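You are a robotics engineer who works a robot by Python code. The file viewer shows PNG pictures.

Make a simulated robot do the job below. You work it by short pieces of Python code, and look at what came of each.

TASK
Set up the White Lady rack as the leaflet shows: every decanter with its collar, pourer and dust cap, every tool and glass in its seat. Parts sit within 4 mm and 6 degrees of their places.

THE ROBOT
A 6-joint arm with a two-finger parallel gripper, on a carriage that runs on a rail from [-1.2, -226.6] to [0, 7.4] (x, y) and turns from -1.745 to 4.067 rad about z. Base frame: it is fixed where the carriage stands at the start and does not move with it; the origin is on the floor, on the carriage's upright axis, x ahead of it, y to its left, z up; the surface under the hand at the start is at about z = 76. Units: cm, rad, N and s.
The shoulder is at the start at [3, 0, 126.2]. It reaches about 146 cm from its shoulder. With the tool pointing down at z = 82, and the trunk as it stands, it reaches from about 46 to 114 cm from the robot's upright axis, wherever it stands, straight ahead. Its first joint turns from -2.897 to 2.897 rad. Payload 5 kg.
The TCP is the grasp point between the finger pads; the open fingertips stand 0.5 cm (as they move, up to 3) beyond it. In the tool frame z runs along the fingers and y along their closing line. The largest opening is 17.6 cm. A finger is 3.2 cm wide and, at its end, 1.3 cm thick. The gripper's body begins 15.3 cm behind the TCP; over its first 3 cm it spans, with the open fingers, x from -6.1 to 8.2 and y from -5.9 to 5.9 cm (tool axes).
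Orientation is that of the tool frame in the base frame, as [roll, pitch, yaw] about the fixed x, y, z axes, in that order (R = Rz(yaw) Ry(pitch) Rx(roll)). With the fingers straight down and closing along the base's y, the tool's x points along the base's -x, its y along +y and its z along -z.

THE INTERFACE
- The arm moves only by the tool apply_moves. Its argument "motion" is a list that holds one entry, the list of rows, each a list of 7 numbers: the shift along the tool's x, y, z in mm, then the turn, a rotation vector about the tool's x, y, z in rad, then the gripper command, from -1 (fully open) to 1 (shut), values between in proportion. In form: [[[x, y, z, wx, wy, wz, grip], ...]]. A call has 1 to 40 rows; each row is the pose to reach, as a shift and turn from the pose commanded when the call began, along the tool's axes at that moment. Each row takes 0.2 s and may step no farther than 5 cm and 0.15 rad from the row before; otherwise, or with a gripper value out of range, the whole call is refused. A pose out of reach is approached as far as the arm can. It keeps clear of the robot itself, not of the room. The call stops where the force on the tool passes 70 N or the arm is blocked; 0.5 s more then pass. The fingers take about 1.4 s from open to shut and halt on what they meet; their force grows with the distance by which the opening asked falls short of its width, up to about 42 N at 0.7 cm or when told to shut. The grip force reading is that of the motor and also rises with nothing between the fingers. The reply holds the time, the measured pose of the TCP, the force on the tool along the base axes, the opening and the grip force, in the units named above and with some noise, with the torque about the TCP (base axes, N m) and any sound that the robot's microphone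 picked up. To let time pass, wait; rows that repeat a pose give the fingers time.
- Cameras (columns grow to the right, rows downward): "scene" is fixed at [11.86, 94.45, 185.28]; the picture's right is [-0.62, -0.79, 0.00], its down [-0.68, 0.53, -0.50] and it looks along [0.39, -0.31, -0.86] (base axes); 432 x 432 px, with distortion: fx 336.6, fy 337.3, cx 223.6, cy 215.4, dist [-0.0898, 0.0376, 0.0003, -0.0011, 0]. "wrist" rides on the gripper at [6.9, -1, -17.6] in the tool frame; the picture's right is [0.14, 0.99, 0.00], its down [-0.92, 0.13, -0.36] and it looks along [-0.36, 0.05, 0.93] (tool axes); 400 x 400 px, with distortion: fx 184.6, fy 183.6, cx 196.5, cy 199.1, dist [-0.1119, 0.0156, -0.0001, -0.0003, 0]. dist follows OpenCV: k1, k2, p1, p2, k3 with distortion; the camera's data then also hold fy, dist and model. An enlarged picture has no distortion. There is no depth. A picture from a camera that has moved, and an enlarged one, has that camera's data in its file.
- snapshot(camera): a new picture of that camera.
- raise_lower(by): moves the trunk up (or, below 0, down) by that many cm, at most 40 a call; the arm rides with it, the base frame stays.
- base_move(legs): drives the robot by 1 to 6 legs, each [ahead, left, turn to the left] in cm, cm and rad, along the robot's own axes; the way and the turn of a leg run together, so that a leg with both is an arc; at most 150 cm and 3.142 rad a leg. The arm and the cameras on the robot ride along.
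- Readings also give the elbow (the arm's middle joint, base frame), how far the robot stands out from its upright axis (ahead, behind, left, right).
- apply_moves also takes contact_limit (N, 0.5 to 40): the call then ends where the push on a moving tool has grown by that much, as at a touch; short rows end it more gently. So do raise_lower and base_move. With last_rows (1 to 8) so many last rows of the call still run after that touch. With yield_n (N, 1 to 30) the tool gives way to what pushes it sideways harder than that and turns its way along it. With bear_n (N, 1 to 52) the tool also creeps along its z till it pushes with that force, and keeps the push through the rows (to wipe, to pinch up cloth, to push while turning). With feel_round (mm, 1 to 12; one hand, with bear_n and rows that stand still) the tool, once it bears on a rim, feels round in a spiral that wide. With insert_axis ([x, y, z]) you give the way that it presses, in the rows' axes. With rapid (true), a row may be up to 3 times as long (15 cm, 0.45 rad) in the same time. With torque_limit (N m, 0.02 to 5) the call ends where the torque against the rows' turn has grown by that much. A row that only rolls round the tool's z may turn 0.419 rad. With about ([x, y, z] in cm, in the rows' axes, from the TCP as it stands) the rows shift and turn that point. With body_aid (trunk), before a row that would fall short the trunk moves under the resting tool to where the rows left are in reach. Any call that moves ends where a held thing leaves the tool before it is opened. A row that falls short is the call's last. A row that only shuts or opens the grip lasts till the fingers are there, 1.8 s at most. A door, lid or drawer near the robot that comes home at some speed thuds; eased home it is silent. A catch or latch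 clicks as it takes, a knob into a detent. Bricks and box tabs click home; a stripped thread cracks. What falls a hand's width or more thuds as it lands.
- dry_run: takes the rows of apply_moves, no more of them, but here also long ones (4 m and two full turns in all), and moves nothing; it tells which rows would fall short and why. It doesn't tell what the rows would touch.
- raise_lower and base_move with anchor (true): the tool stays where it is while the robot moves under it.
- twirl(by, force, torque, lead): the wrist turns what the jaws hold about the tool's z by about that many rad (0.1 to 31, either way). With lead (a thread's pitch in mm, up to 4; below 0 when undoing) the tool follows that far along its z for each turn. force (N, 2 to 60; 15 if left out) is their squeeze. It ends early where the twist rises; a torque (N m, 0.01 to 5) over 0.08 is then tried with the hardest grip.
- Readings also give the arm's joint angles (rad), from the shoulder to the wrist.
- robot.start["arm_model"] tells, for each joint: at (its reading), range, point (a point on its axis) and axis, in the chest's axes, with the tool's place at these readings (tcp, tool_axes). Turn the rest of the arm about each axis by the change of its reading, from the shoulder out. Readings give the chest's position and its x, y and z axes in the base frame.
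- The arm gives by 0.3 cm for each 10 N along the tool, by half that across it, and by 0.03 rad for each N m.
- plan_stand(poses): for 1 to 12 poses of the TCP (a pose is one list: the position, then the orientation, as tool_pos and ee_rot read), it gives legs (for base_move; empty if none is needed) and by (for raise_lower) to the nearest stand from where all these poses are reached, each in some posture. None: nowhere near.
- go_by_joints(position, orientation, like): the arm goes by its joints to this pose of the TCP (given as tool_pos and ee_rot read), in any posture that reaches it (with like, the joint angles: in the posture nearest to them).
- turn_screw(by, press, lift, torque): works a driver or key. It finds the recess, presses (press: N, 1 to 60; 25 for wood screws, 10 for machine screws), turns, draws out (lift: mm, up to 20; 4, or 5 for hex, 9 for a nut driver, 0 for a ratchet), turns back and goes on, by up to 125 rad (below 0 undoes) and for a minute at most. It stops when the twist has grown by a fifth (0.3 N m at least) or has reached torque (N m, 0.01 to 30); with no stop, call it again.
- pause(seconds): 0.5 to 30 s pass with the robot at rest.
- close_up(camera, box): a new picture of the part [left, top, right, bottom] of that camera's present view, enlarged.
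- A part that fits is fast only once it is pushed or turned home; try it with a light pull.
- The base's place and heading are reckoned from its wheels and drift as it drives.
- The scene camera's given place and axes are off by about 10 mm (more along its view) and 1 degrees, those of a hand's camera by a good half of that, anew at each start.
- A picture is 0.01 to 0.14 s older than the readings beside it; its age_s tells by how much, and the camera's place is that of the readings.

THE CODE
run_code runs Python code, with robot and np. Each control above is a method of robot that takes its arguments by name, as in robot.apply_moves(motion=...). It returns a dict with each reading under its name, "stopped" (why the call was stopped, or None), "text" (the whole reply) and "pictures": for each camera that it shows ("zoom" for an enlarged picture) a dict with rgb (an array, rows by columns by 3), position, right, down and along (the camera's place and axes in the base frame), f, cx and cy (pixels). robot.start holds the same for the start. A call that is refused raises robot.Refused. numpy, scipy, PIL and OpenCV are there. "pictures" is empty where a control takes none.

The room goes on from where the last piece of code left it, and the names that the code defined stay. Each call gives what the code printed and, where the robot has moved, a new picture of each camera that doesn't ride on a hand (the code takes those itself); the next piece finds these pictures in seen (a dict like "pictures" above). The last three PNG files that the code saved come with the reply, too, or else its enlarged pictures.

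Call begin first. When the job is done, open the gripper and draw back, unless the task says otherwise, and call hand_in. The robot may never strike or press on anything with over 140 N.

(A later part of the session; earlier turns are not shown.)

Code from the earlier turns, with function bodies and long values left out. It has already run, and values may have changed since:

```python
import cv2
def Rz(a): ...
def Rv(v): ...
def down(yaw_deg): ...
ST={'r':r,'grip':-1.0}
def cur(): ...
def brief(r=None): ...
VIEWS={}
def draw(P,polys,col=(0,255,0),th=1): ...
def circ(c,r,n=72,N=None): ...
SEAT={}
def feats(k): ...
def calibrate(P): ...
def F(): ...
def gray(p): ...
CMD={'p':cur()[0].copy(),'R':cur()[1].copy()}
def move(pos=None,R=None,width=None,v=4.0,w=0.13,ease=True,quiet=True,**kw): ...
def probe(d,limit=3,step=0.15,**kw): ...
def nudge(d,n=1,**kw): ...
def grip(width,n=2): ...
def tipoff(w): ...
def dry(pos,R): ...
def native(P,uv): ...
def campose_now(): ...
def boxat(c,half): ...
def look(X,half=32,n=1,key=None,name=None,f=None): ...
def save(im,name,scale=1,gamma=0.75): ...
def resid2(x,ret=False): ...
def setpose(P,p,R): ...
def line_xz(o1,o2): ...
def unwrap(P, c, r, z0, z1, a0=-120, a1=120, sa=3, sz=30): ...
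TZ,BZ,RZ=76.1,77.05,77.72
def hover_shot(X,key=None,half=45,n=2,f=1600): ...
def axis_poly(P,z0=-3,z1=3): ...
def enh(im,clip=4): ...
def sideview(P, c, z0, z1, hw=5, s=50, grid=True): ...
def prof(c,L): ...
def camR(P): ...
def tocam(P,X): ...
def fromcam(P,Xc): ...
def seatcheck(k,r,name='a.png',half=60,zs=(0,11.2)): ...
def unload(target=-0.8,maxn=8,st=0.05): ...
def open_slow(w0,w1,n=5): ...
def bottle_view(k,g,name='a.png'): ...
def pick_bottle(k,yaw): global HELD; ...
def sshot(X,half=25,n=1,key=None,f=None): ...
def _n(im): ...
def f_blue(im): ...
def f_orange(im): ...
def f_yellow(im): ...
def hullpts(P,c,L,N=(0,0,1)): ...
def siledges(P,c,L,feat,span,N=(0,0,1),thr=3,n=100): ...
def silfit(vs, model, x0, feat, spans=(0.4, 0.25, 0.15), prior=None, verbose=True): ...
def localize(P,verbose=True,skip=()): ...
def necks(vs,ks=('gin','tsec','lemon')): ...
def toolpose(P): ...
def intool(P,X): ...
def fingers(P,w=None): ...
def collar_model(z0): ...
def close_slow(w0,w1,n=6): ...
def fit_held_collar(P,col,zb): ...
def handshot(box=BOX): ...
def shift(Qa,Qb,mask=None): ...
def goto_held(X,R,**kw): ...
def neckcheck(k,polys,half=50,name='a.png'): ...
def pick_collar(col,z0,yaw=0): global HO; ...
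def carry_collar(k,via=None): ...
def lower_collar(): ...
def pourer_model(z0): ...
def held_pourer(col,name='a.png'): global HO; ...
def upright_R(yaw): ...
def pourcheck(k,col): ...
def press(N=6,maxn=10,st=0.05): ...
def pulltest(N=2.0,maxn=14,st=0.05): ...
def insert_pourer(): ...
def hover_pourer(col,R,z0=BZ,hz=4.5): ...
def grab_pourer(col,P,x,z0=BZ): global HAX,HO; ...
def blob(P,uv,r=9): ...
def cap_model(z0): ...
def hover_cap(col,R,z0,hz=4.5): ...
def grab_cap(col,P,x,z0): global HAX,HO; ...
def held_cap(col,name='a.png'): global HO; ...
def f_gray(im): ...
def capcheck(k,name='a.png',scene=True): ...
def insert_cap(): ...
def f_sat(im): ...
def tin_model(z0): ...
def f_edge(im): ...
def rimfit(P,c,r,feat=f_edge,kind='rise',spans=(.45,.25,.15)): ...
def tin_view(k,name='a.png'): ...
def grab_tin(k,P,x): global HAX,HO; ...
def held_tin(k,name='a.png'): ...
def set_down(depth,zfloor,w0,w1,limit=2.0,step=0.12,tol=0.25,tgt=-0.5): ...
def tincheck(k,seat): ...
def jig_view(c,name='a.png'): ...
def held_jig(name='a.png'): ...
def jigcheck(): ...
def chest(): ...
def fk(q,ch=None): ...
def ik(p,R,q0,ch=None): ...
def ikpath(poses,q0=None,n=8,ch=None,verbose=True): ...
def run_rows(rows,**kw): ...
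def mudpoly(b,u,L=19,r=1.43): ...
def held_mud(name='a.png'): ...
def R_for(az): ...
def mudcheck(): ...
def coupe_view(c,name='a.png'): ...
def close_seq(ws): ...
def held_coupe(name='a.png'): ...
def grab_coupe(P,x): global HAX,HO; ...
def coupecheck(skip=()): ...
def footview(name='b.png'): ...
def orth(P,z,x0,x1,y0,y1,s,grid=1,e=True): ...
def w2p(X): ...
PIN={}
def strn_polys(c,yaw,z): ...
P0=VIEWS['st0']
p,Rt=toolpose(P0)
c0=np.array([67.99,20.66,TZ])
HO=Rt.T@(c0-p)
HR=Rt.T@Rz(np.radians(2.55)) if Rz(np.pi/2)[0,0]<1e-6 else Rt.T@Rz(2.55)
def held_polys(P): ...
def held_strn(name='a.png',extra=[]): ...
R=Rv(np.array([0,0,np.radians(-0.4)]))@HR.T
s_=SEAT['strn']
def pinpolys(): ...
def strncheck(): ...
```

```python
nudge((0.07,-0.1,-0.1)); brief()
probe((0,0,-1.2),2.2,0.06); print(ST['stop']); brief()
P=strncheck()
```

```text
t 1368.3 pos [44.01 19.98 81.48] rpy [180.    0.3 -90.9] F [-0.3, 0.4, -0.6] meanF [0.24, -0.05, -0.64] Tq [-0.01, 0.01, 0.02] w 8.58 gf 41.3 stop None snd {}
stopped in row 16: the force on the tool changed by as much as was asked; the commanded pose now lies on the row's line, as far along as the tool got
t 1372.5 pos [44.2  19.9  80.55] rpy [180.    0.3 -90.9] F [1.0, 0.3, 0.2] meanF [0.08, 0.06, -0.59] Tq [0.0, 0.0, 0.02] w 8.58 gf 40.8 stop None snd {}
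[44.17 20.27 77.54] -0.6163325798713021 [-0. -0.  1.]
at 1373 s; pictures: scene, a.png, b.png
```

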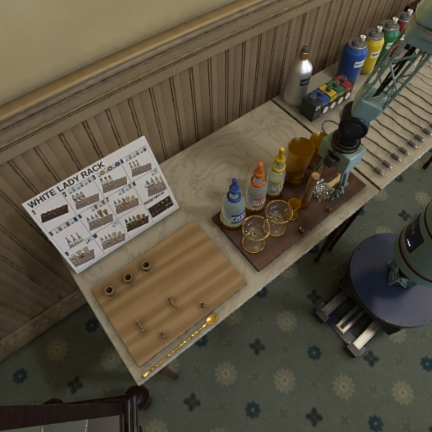

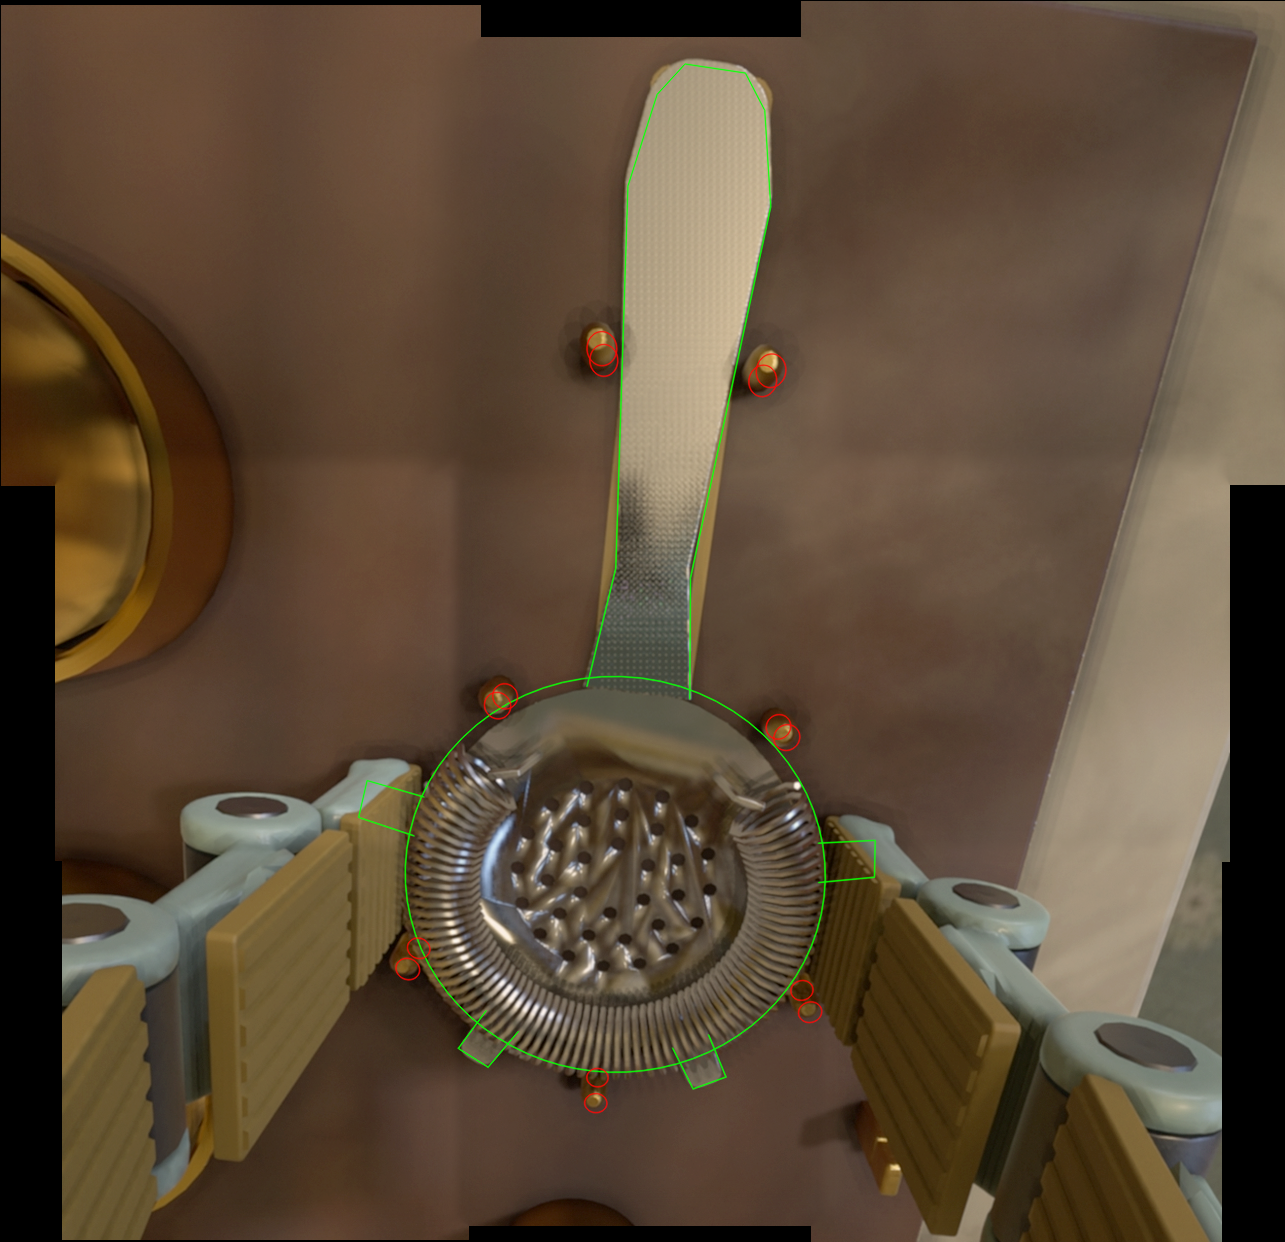

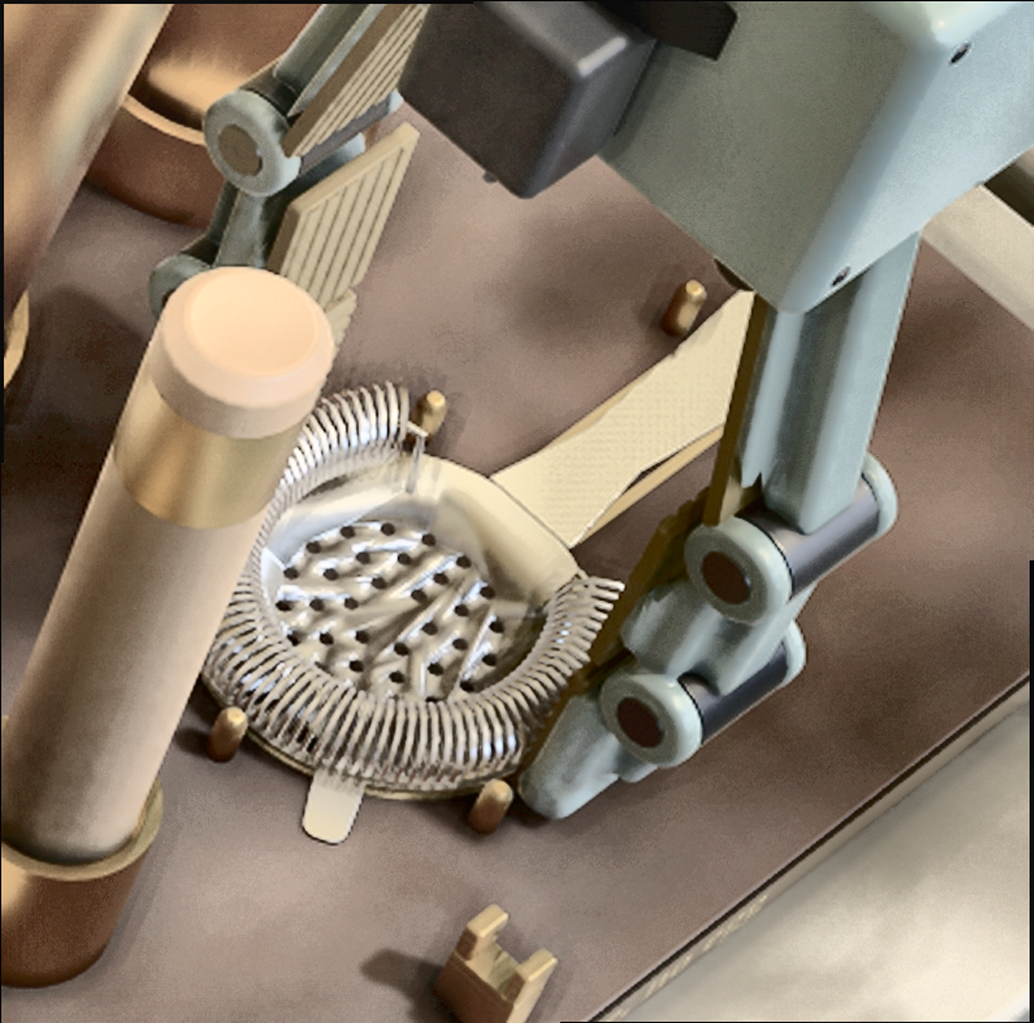

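```python
nudge((-0.04,0.07,0)); brief()
probe((0,0,-0.3),2.5,0.04); print(ST['stop']); brief()
assert ST['stop']
close_seq([8.3,8.7,9.1,9.45]); brief()
probe((0,0,2.5),2.5,0.2); print(ST['stop']); brief(); assert not ST['stop']
move(CMD['p']+[-1.2,-1,5],v=1.2,contact_limit=4); assert not ST['stop']
move(CMD['p']+[-0.5,-2,10],v=2.5); brief()
P=look((44,16,RZ),half=72,n=2,f=1200,key='st2'); save(draw(draw(P,strn_polys(s_[:2],-.4,RZ)),pinpolys(),(255,0,0)),'a.png')
S=sshot((44,16,RZ+1),24,n=2,key='hs'); save(enh(S['rgb']),'b.png',1.3)
```

```text
t 1373.4 pos [44.05 20.01 80.69] rpy [180.    0.3 -90.9] F [-0.2, -0.2, -1.3] meanF [-0.02, 0.08, -0.09] Tq [-0.02, 0.03, 0.0] w 8.58 gf 40.8 stop None snd {}
stopped in row 4: the force on the tool changed by as much as was asked; the commanded pose now lies on the row's line, as far along as the tool got
t 1375.2 pos [44.05 20.03 80.69] rpy [179.9   0.3 -90.9] F [-0.4, -0.4, -0.3] meanF [0.05, 0.05, 0.05] Tq [0.0, -0.04, -0.01] w 8.58 gf 40.5 stop None snd {}
t 1377.2 pos [44.05 20.04 80.68] rpy [180.    0.3 -90.9] F [-0.3, -0.7, -0.1] meanF [0.34, 0.13, -0.15] Tq [0.01, 0.01, -0.01] w 9.42 gf 0.1 stop None snd {}
None
t 1380.7 pos [44.1  20.06 83.09] rpy [180.    0.3 -90.9] F [0.1, -0.2, 0.6] meanF [0.19, -0.05, -0.33] Tq [0.0, -0.02, 0.01] w 9.42 gf 0.0 stop None snd {}
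t 1386.3 pos [42.54 16.97 98.36] rpy [180.    0.3 -90.9] F [-0.5, 0.7, 0.6] meanF [-0.08, 0.29, 0.23] Tq [0.03, -0.01, -0.01] w 9.42 gf 0.0 stop None snd {}
at 1386 s; pictures: scene, a.png, b.png
```

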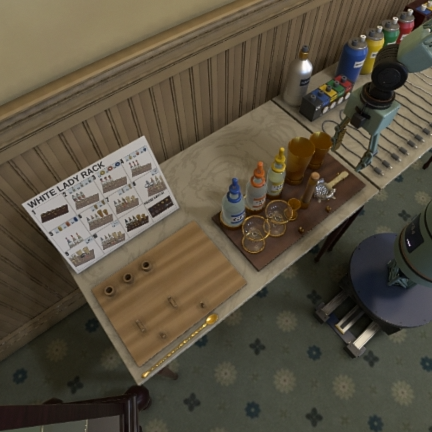

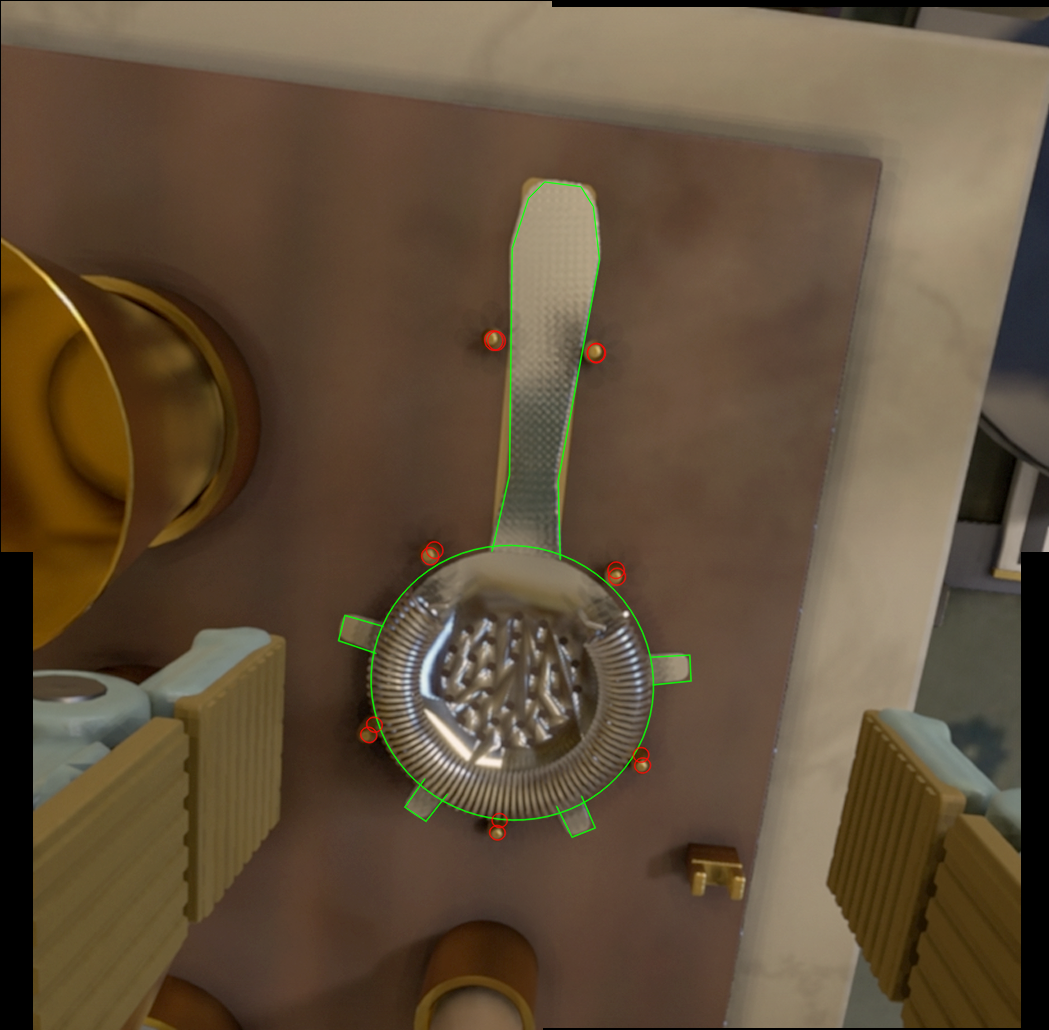

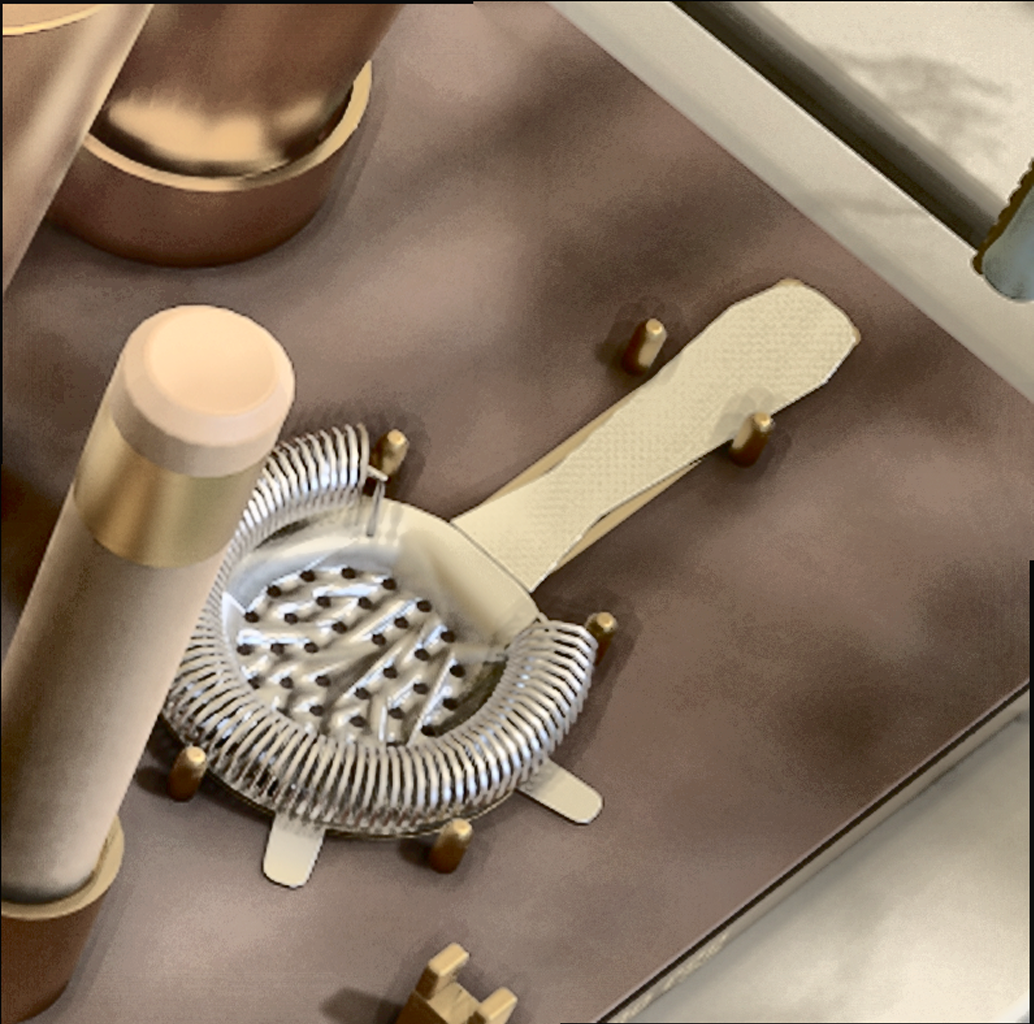

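```python
La=np.ascontiguousarray(VIEWS['La']['rgb'][::-1,::-1])
src=np.array([(181,343),(686,406),(148,467),(357,494),(437,504),(311,565),(475,587),(301,358),(413,373),(545,389),(265,482)],float)
dst=np.array([SEAT['gin'][:2],SEAT['tinS'][:2],SEAT['cp1'][:2],SEAT['jig'][:2],SEAT['mud'][:2],(36.97,39.72),(36.89,25.72),SEAT['tsec'][:2],SEAT['lemon'][:2],SEAT['tinL'][:2],SEAT['cp2'][:2]])
Hm,_=cv2.findHomography(src,dst); res=cv2.perspectiveTransform(src[None],Hm)[0]-dst; print(res)
print(cv2.perspectiveTransform(np.array([[(130,273),(820,358),(715,633),(66,549),(224,554),(243,557),(532,594),(555,596),(560,521),(730,541)]],float),Hm)[0])
s=40; A=np.array([[0,-s,50*s],[-s,0,43*s],[0,0,1.]])
o=cv2.warpPerspective(La,A@Hm,(35*s,10*s),flags=cv2.INTER_CUBIC); o=np.ascontiguousarray(np.clip(o.astype(float)*2.2,0,255).astype(np.uint8)); o2=o.copy()
for y_ in range(15,51): cv2.line(o2,((50-y_)*s,0),((50-y_)*s,o.shape[0]),(0,255,255),1); cv2.putText(o2,str(y_),((50-y_)*s+2,12),0,.4,(255,255,0))
for x_ in range(34,43): cv2.line(o2,(0,(43-x_)*s),(o.shape[1],(43-x_)*s),(0,255,255),1); cv2.putText(o2,str(x_),(2,(43-x_)*s-2),0,.4,(255,255,0))
save(np.vstack([o,o2]),'a.png')
save(np.ascontiguousarray(VIEWS['Lb']['rgb'][::-1,::-1]),'b.png',1.4)
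save(np.ascontiguousarray(VIEWS['L0']['rgb'][::-1,::-1]),'c.png')
```

```text
[[ 0.01  0.02]
 [ 0.04  0.02]
 [-0.01 -0.03]
 [ 0.02 -0.04]
 [ 0.05  0.01]
 [-0.01  0.06]
 [-0.05  0.  ]
 [ 0.01  0.05]
 [-0.07 -0.02]
 [-0.02 -0.03]
 [ 0.02 -0.03]]
[[61.44 60.52]
 [61.09  4.67]
 [35.36  5.01]
 [35.53 60.73]
 [36.97 47.28]
 [36.91 45.63]
 [36.86 20.89]
 [36.94 18.96]
 [43.98 20.54]
 [44.07  6.47]]
at 1386 s; pictures: a.png, b.png, c.png
```

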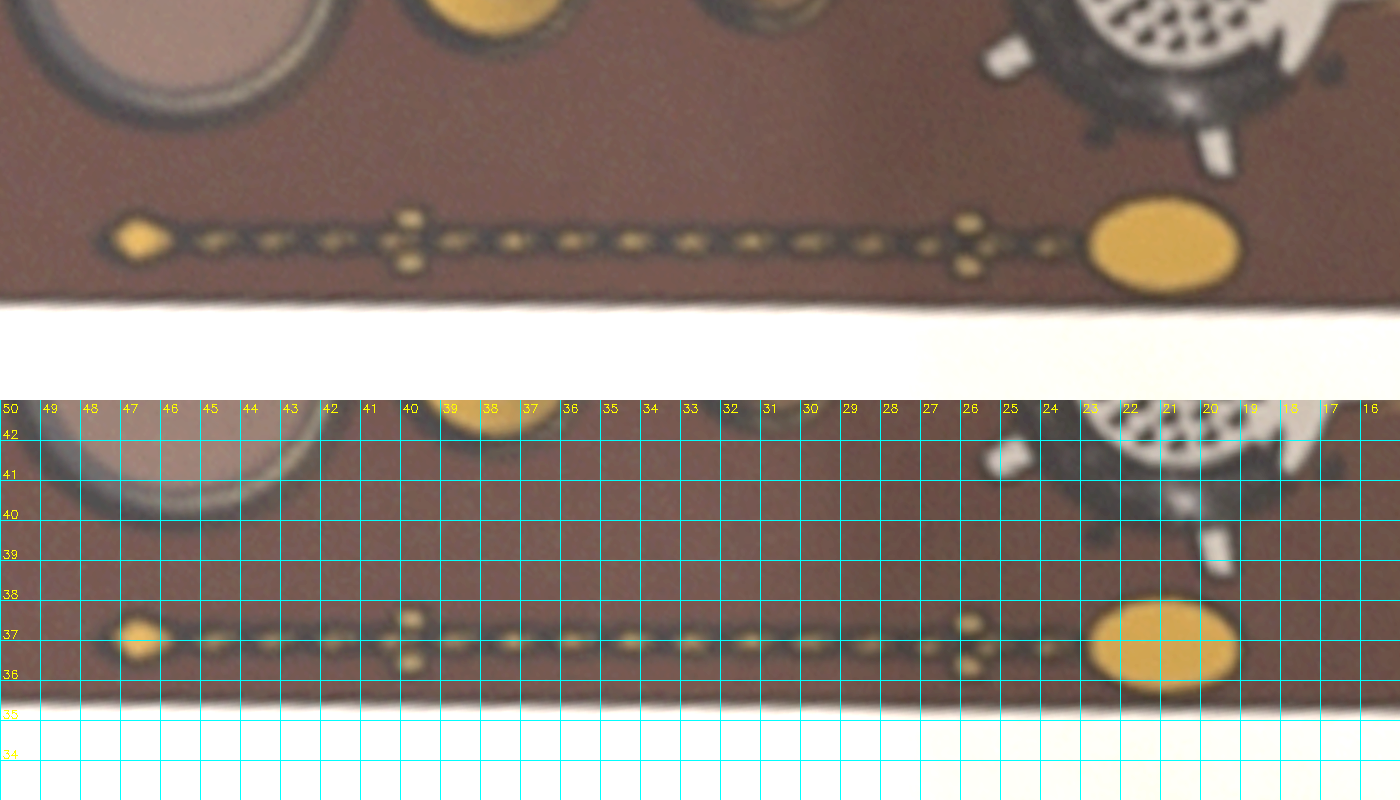

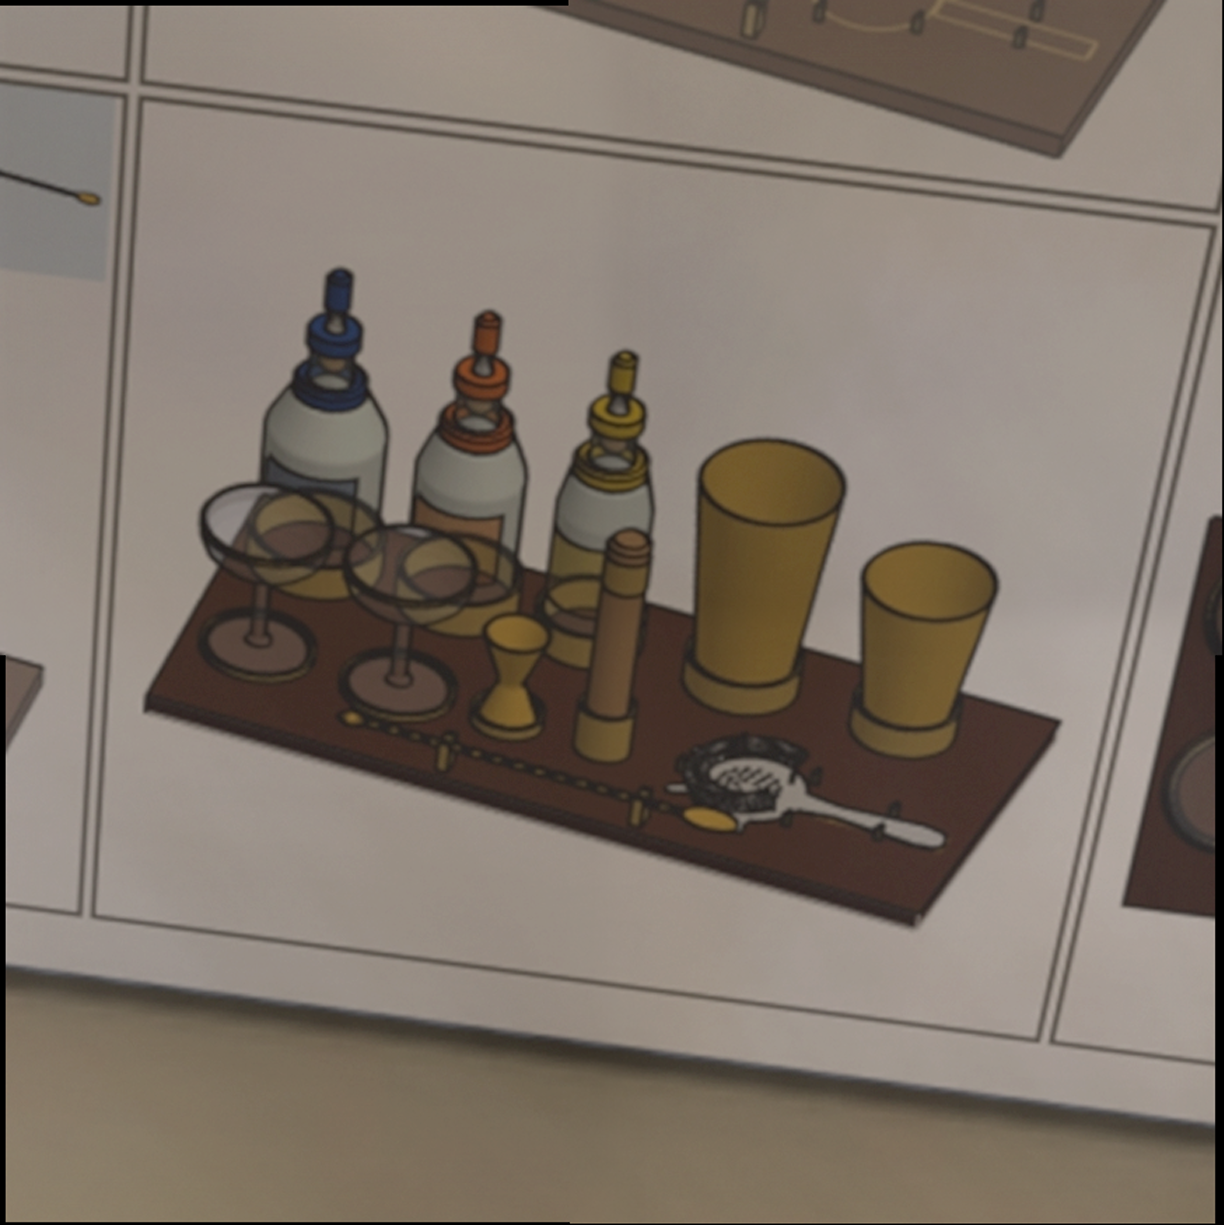

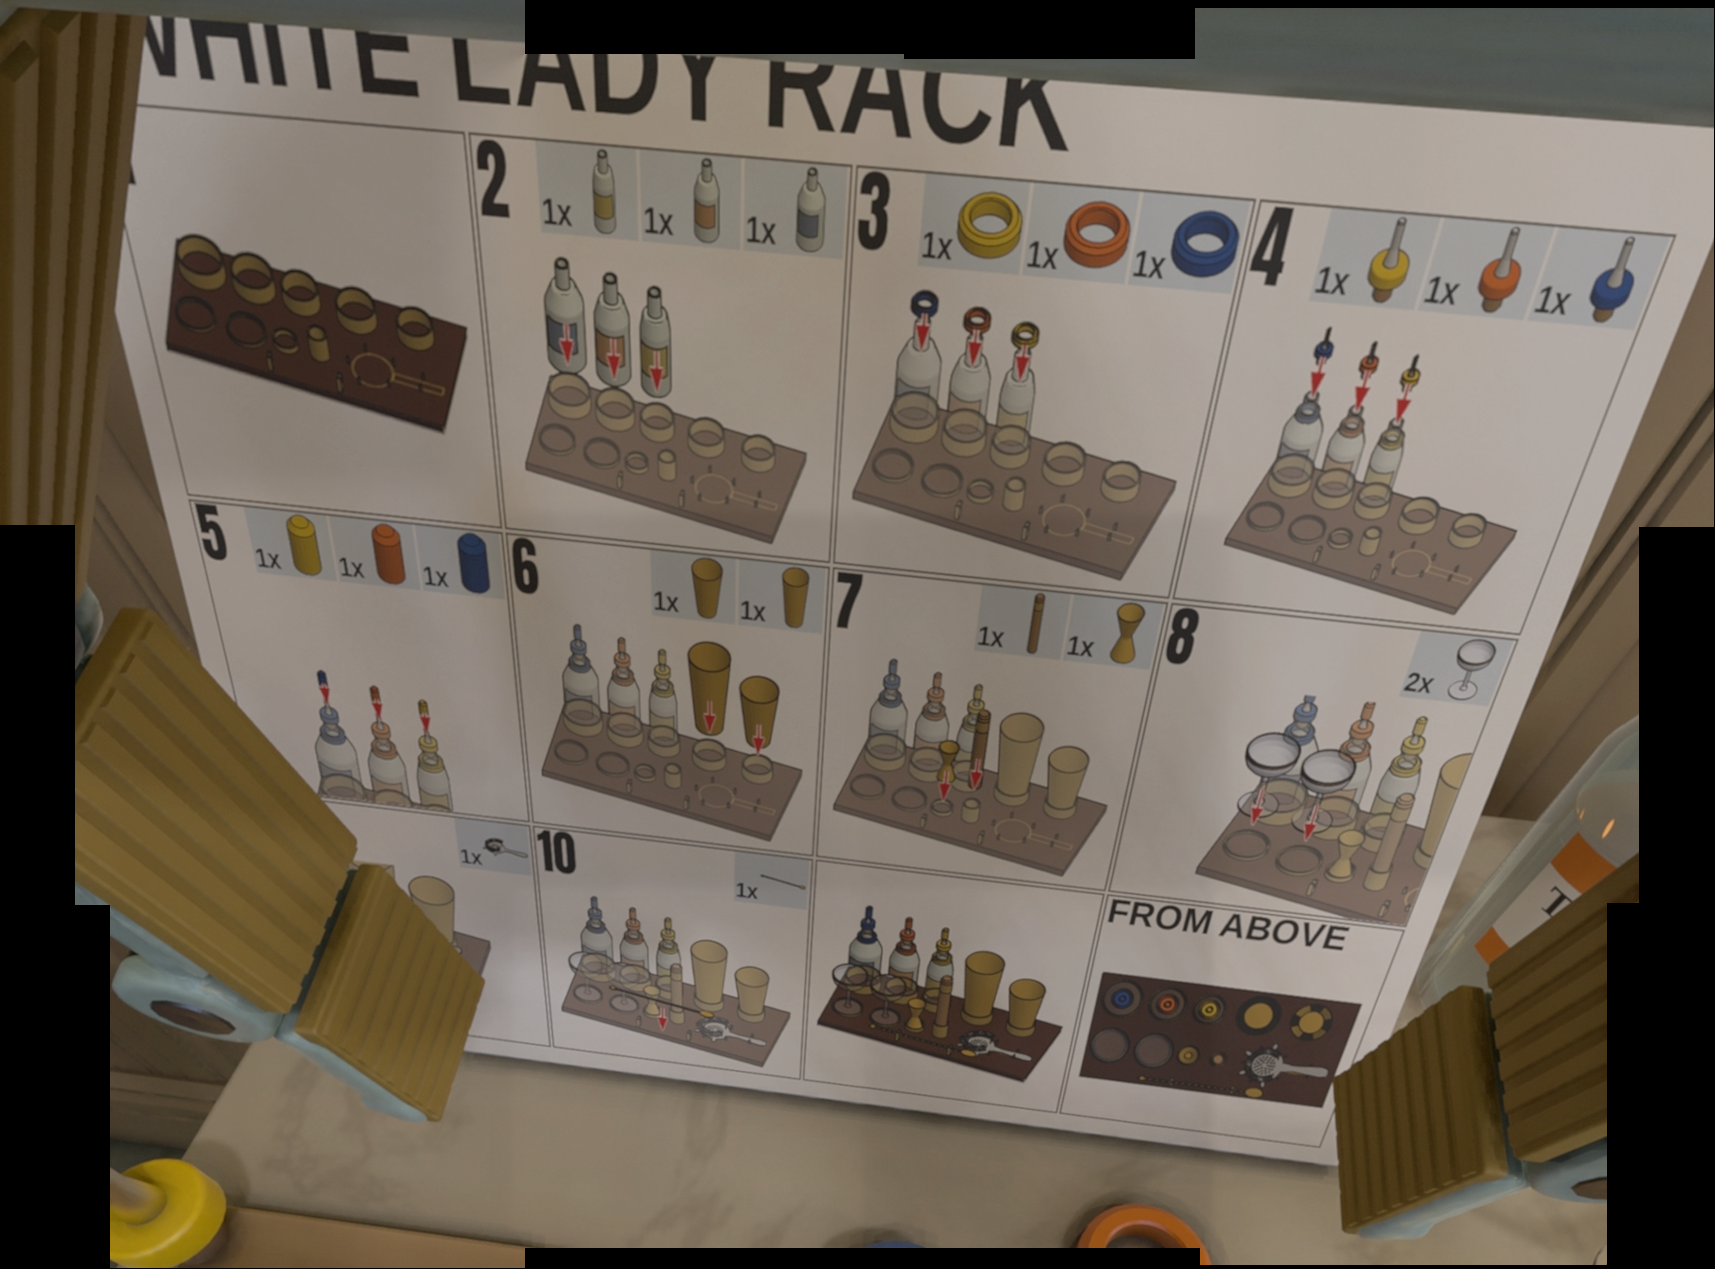

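```python
move((41,18,112),down(90),v=3.5)
ikpath([((36,60,112),down(90)),((33,92,100),down(90)),((32.5,94,88),down(90)),((32.5,94,79),down(90))])
move((36,60,112),down(90),v=4); brief()
move((33,92,100),down(90),v=4); brief()
P=look((32.5,94,TZ),half=88,n=3,f=1100,key='sp0'); save(P,'a.png')
S=sshot((32.5,95,TZ),50,n=3,key='sps'); save(enh(S['rgb']),'b.png')
```

```text
[ 36.  60. 112.] q [-0.4   0.41  1.62 -0.    1.11 -0.47] margin 0.42 err 0.00 jump 0.10 elbow [ 16.  21. 162.] wrist [ 36.  60. 145.]
[ 33.  92. 100.] q [-0.56  0.96  0.8  -0.    1.38 -0.3 ] margin 0.63 err 0.00 jump 0.16 elbow [ 19.  47. 138.] wrist [ 33.  92. 133.]
[32.5 94.  88. ] q [-0.57  1.05  0.85 -0.    1.24 -0.29] margin 0.65 err 0.00 jump 0.02 elbow [ 19.  50. 132.] wrist [ 33.  94. 121.]
[32.5 94.  79. ] q [-0.57  1.11  0.91 -0.    1.12 -0.29] margin 0.79 err 0.00 jump 0.02 elbow [ 20.  52. 129.] wrist [ 33.  94. 112.]
t 1392.7 pos [ 36.16  59.98 111.91] rpy [179.9  -0.1 -89.8] F [-0.2, -0.7, 0.0] meanF [0.05, -0.2, 0.12] Tq [0.0, -0.01, -0.01] w 9.42 gf 0.2 stop None snd {}
t 1396.2 pos [ 33.02  92.11 100.23] rpy [179.9  -0.1 -90. ] F [-0.2, -0.2, 0.7] meanF [-0.05, 0.16, 0.17] Tq [0.02, -0.02, 0.0] w 9.42 gf 0.0 stop None snd {}
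at 1396 s; pictures: scene, a.png, b.png
```

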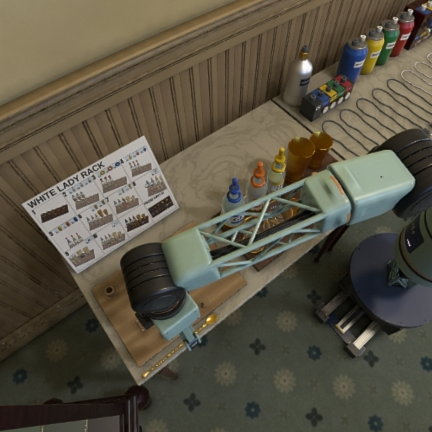

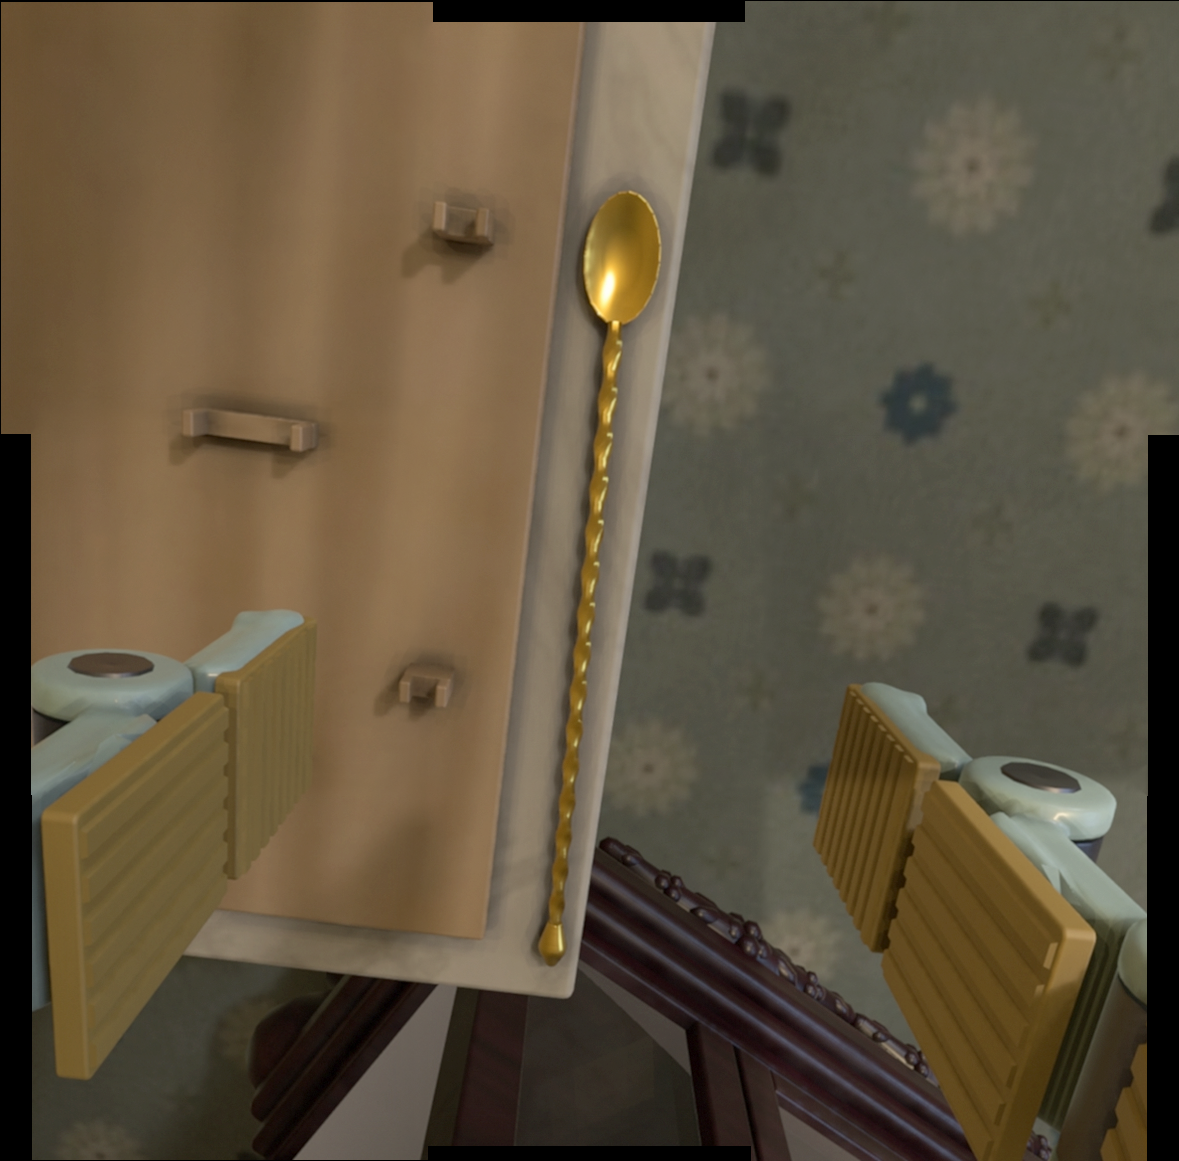

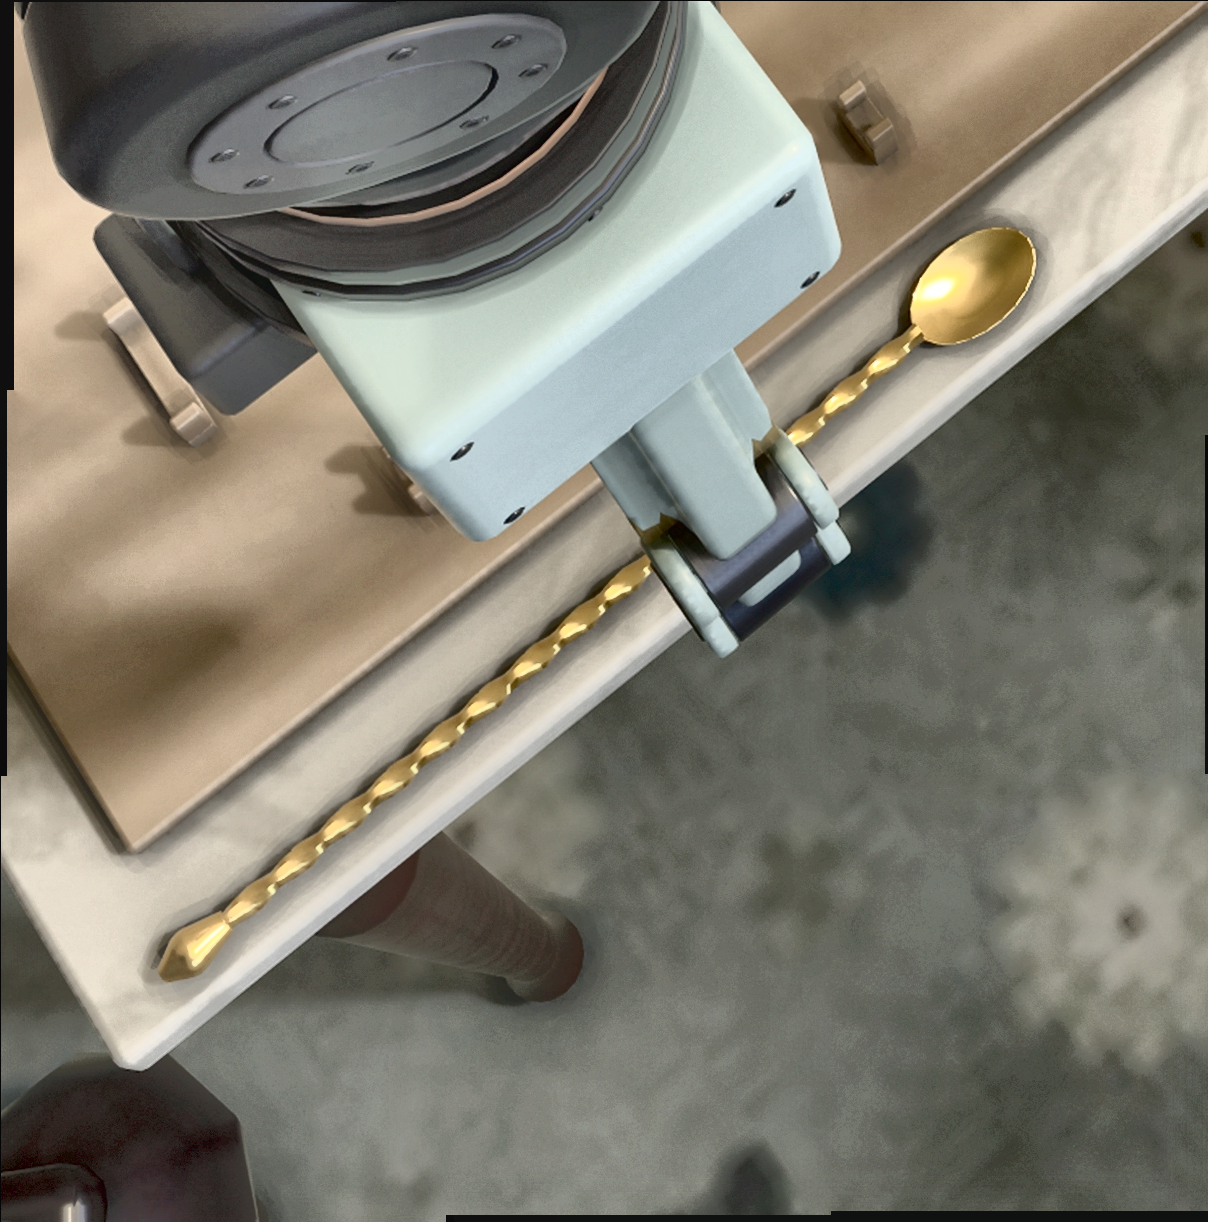

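```python
move((50,88,87),down(90),width=9.42,v=3.5); brief()
P=look((32.5,93,TZ),half=75,n=3,f=1300,key='sp1'); save(P,'a.png')
move((50,86,92),down(90),v=3.5)
move((18,86,88),down(90),v=4); brief()
P=look((32.5,93,TZ),half=80,n=3,f=1300,key='sp2'); save(P,'b.png')
S=sshot((32.5,95,TZ),50,n=3,key='sps'); save(S['rgb'],'c.png')
```

```text
t 1399.1 pos [49.98 88.06 87.1 ] rpy [179.9  -0.1 -90. ] F [0.5, -0.5, -0.1] meanF [-0.38, 0.1, -0.34] Tq [-0.01, 0.04, 0.0] w 9.42 gf 0.0 stop None snd {}
t 1404.1 pos [18.09 86.06 87.84] rpy [-179.9    0.   -90. ] F [0.0, 0.5, 0.7] meanF [0.15, 0.11, 0.08] Tq [0.0, 0.03, -0.04] w 9.42 gf 0.1 stop None snd {}
at 1404 s; pictures: scene, a.png, b.png, c.png
```

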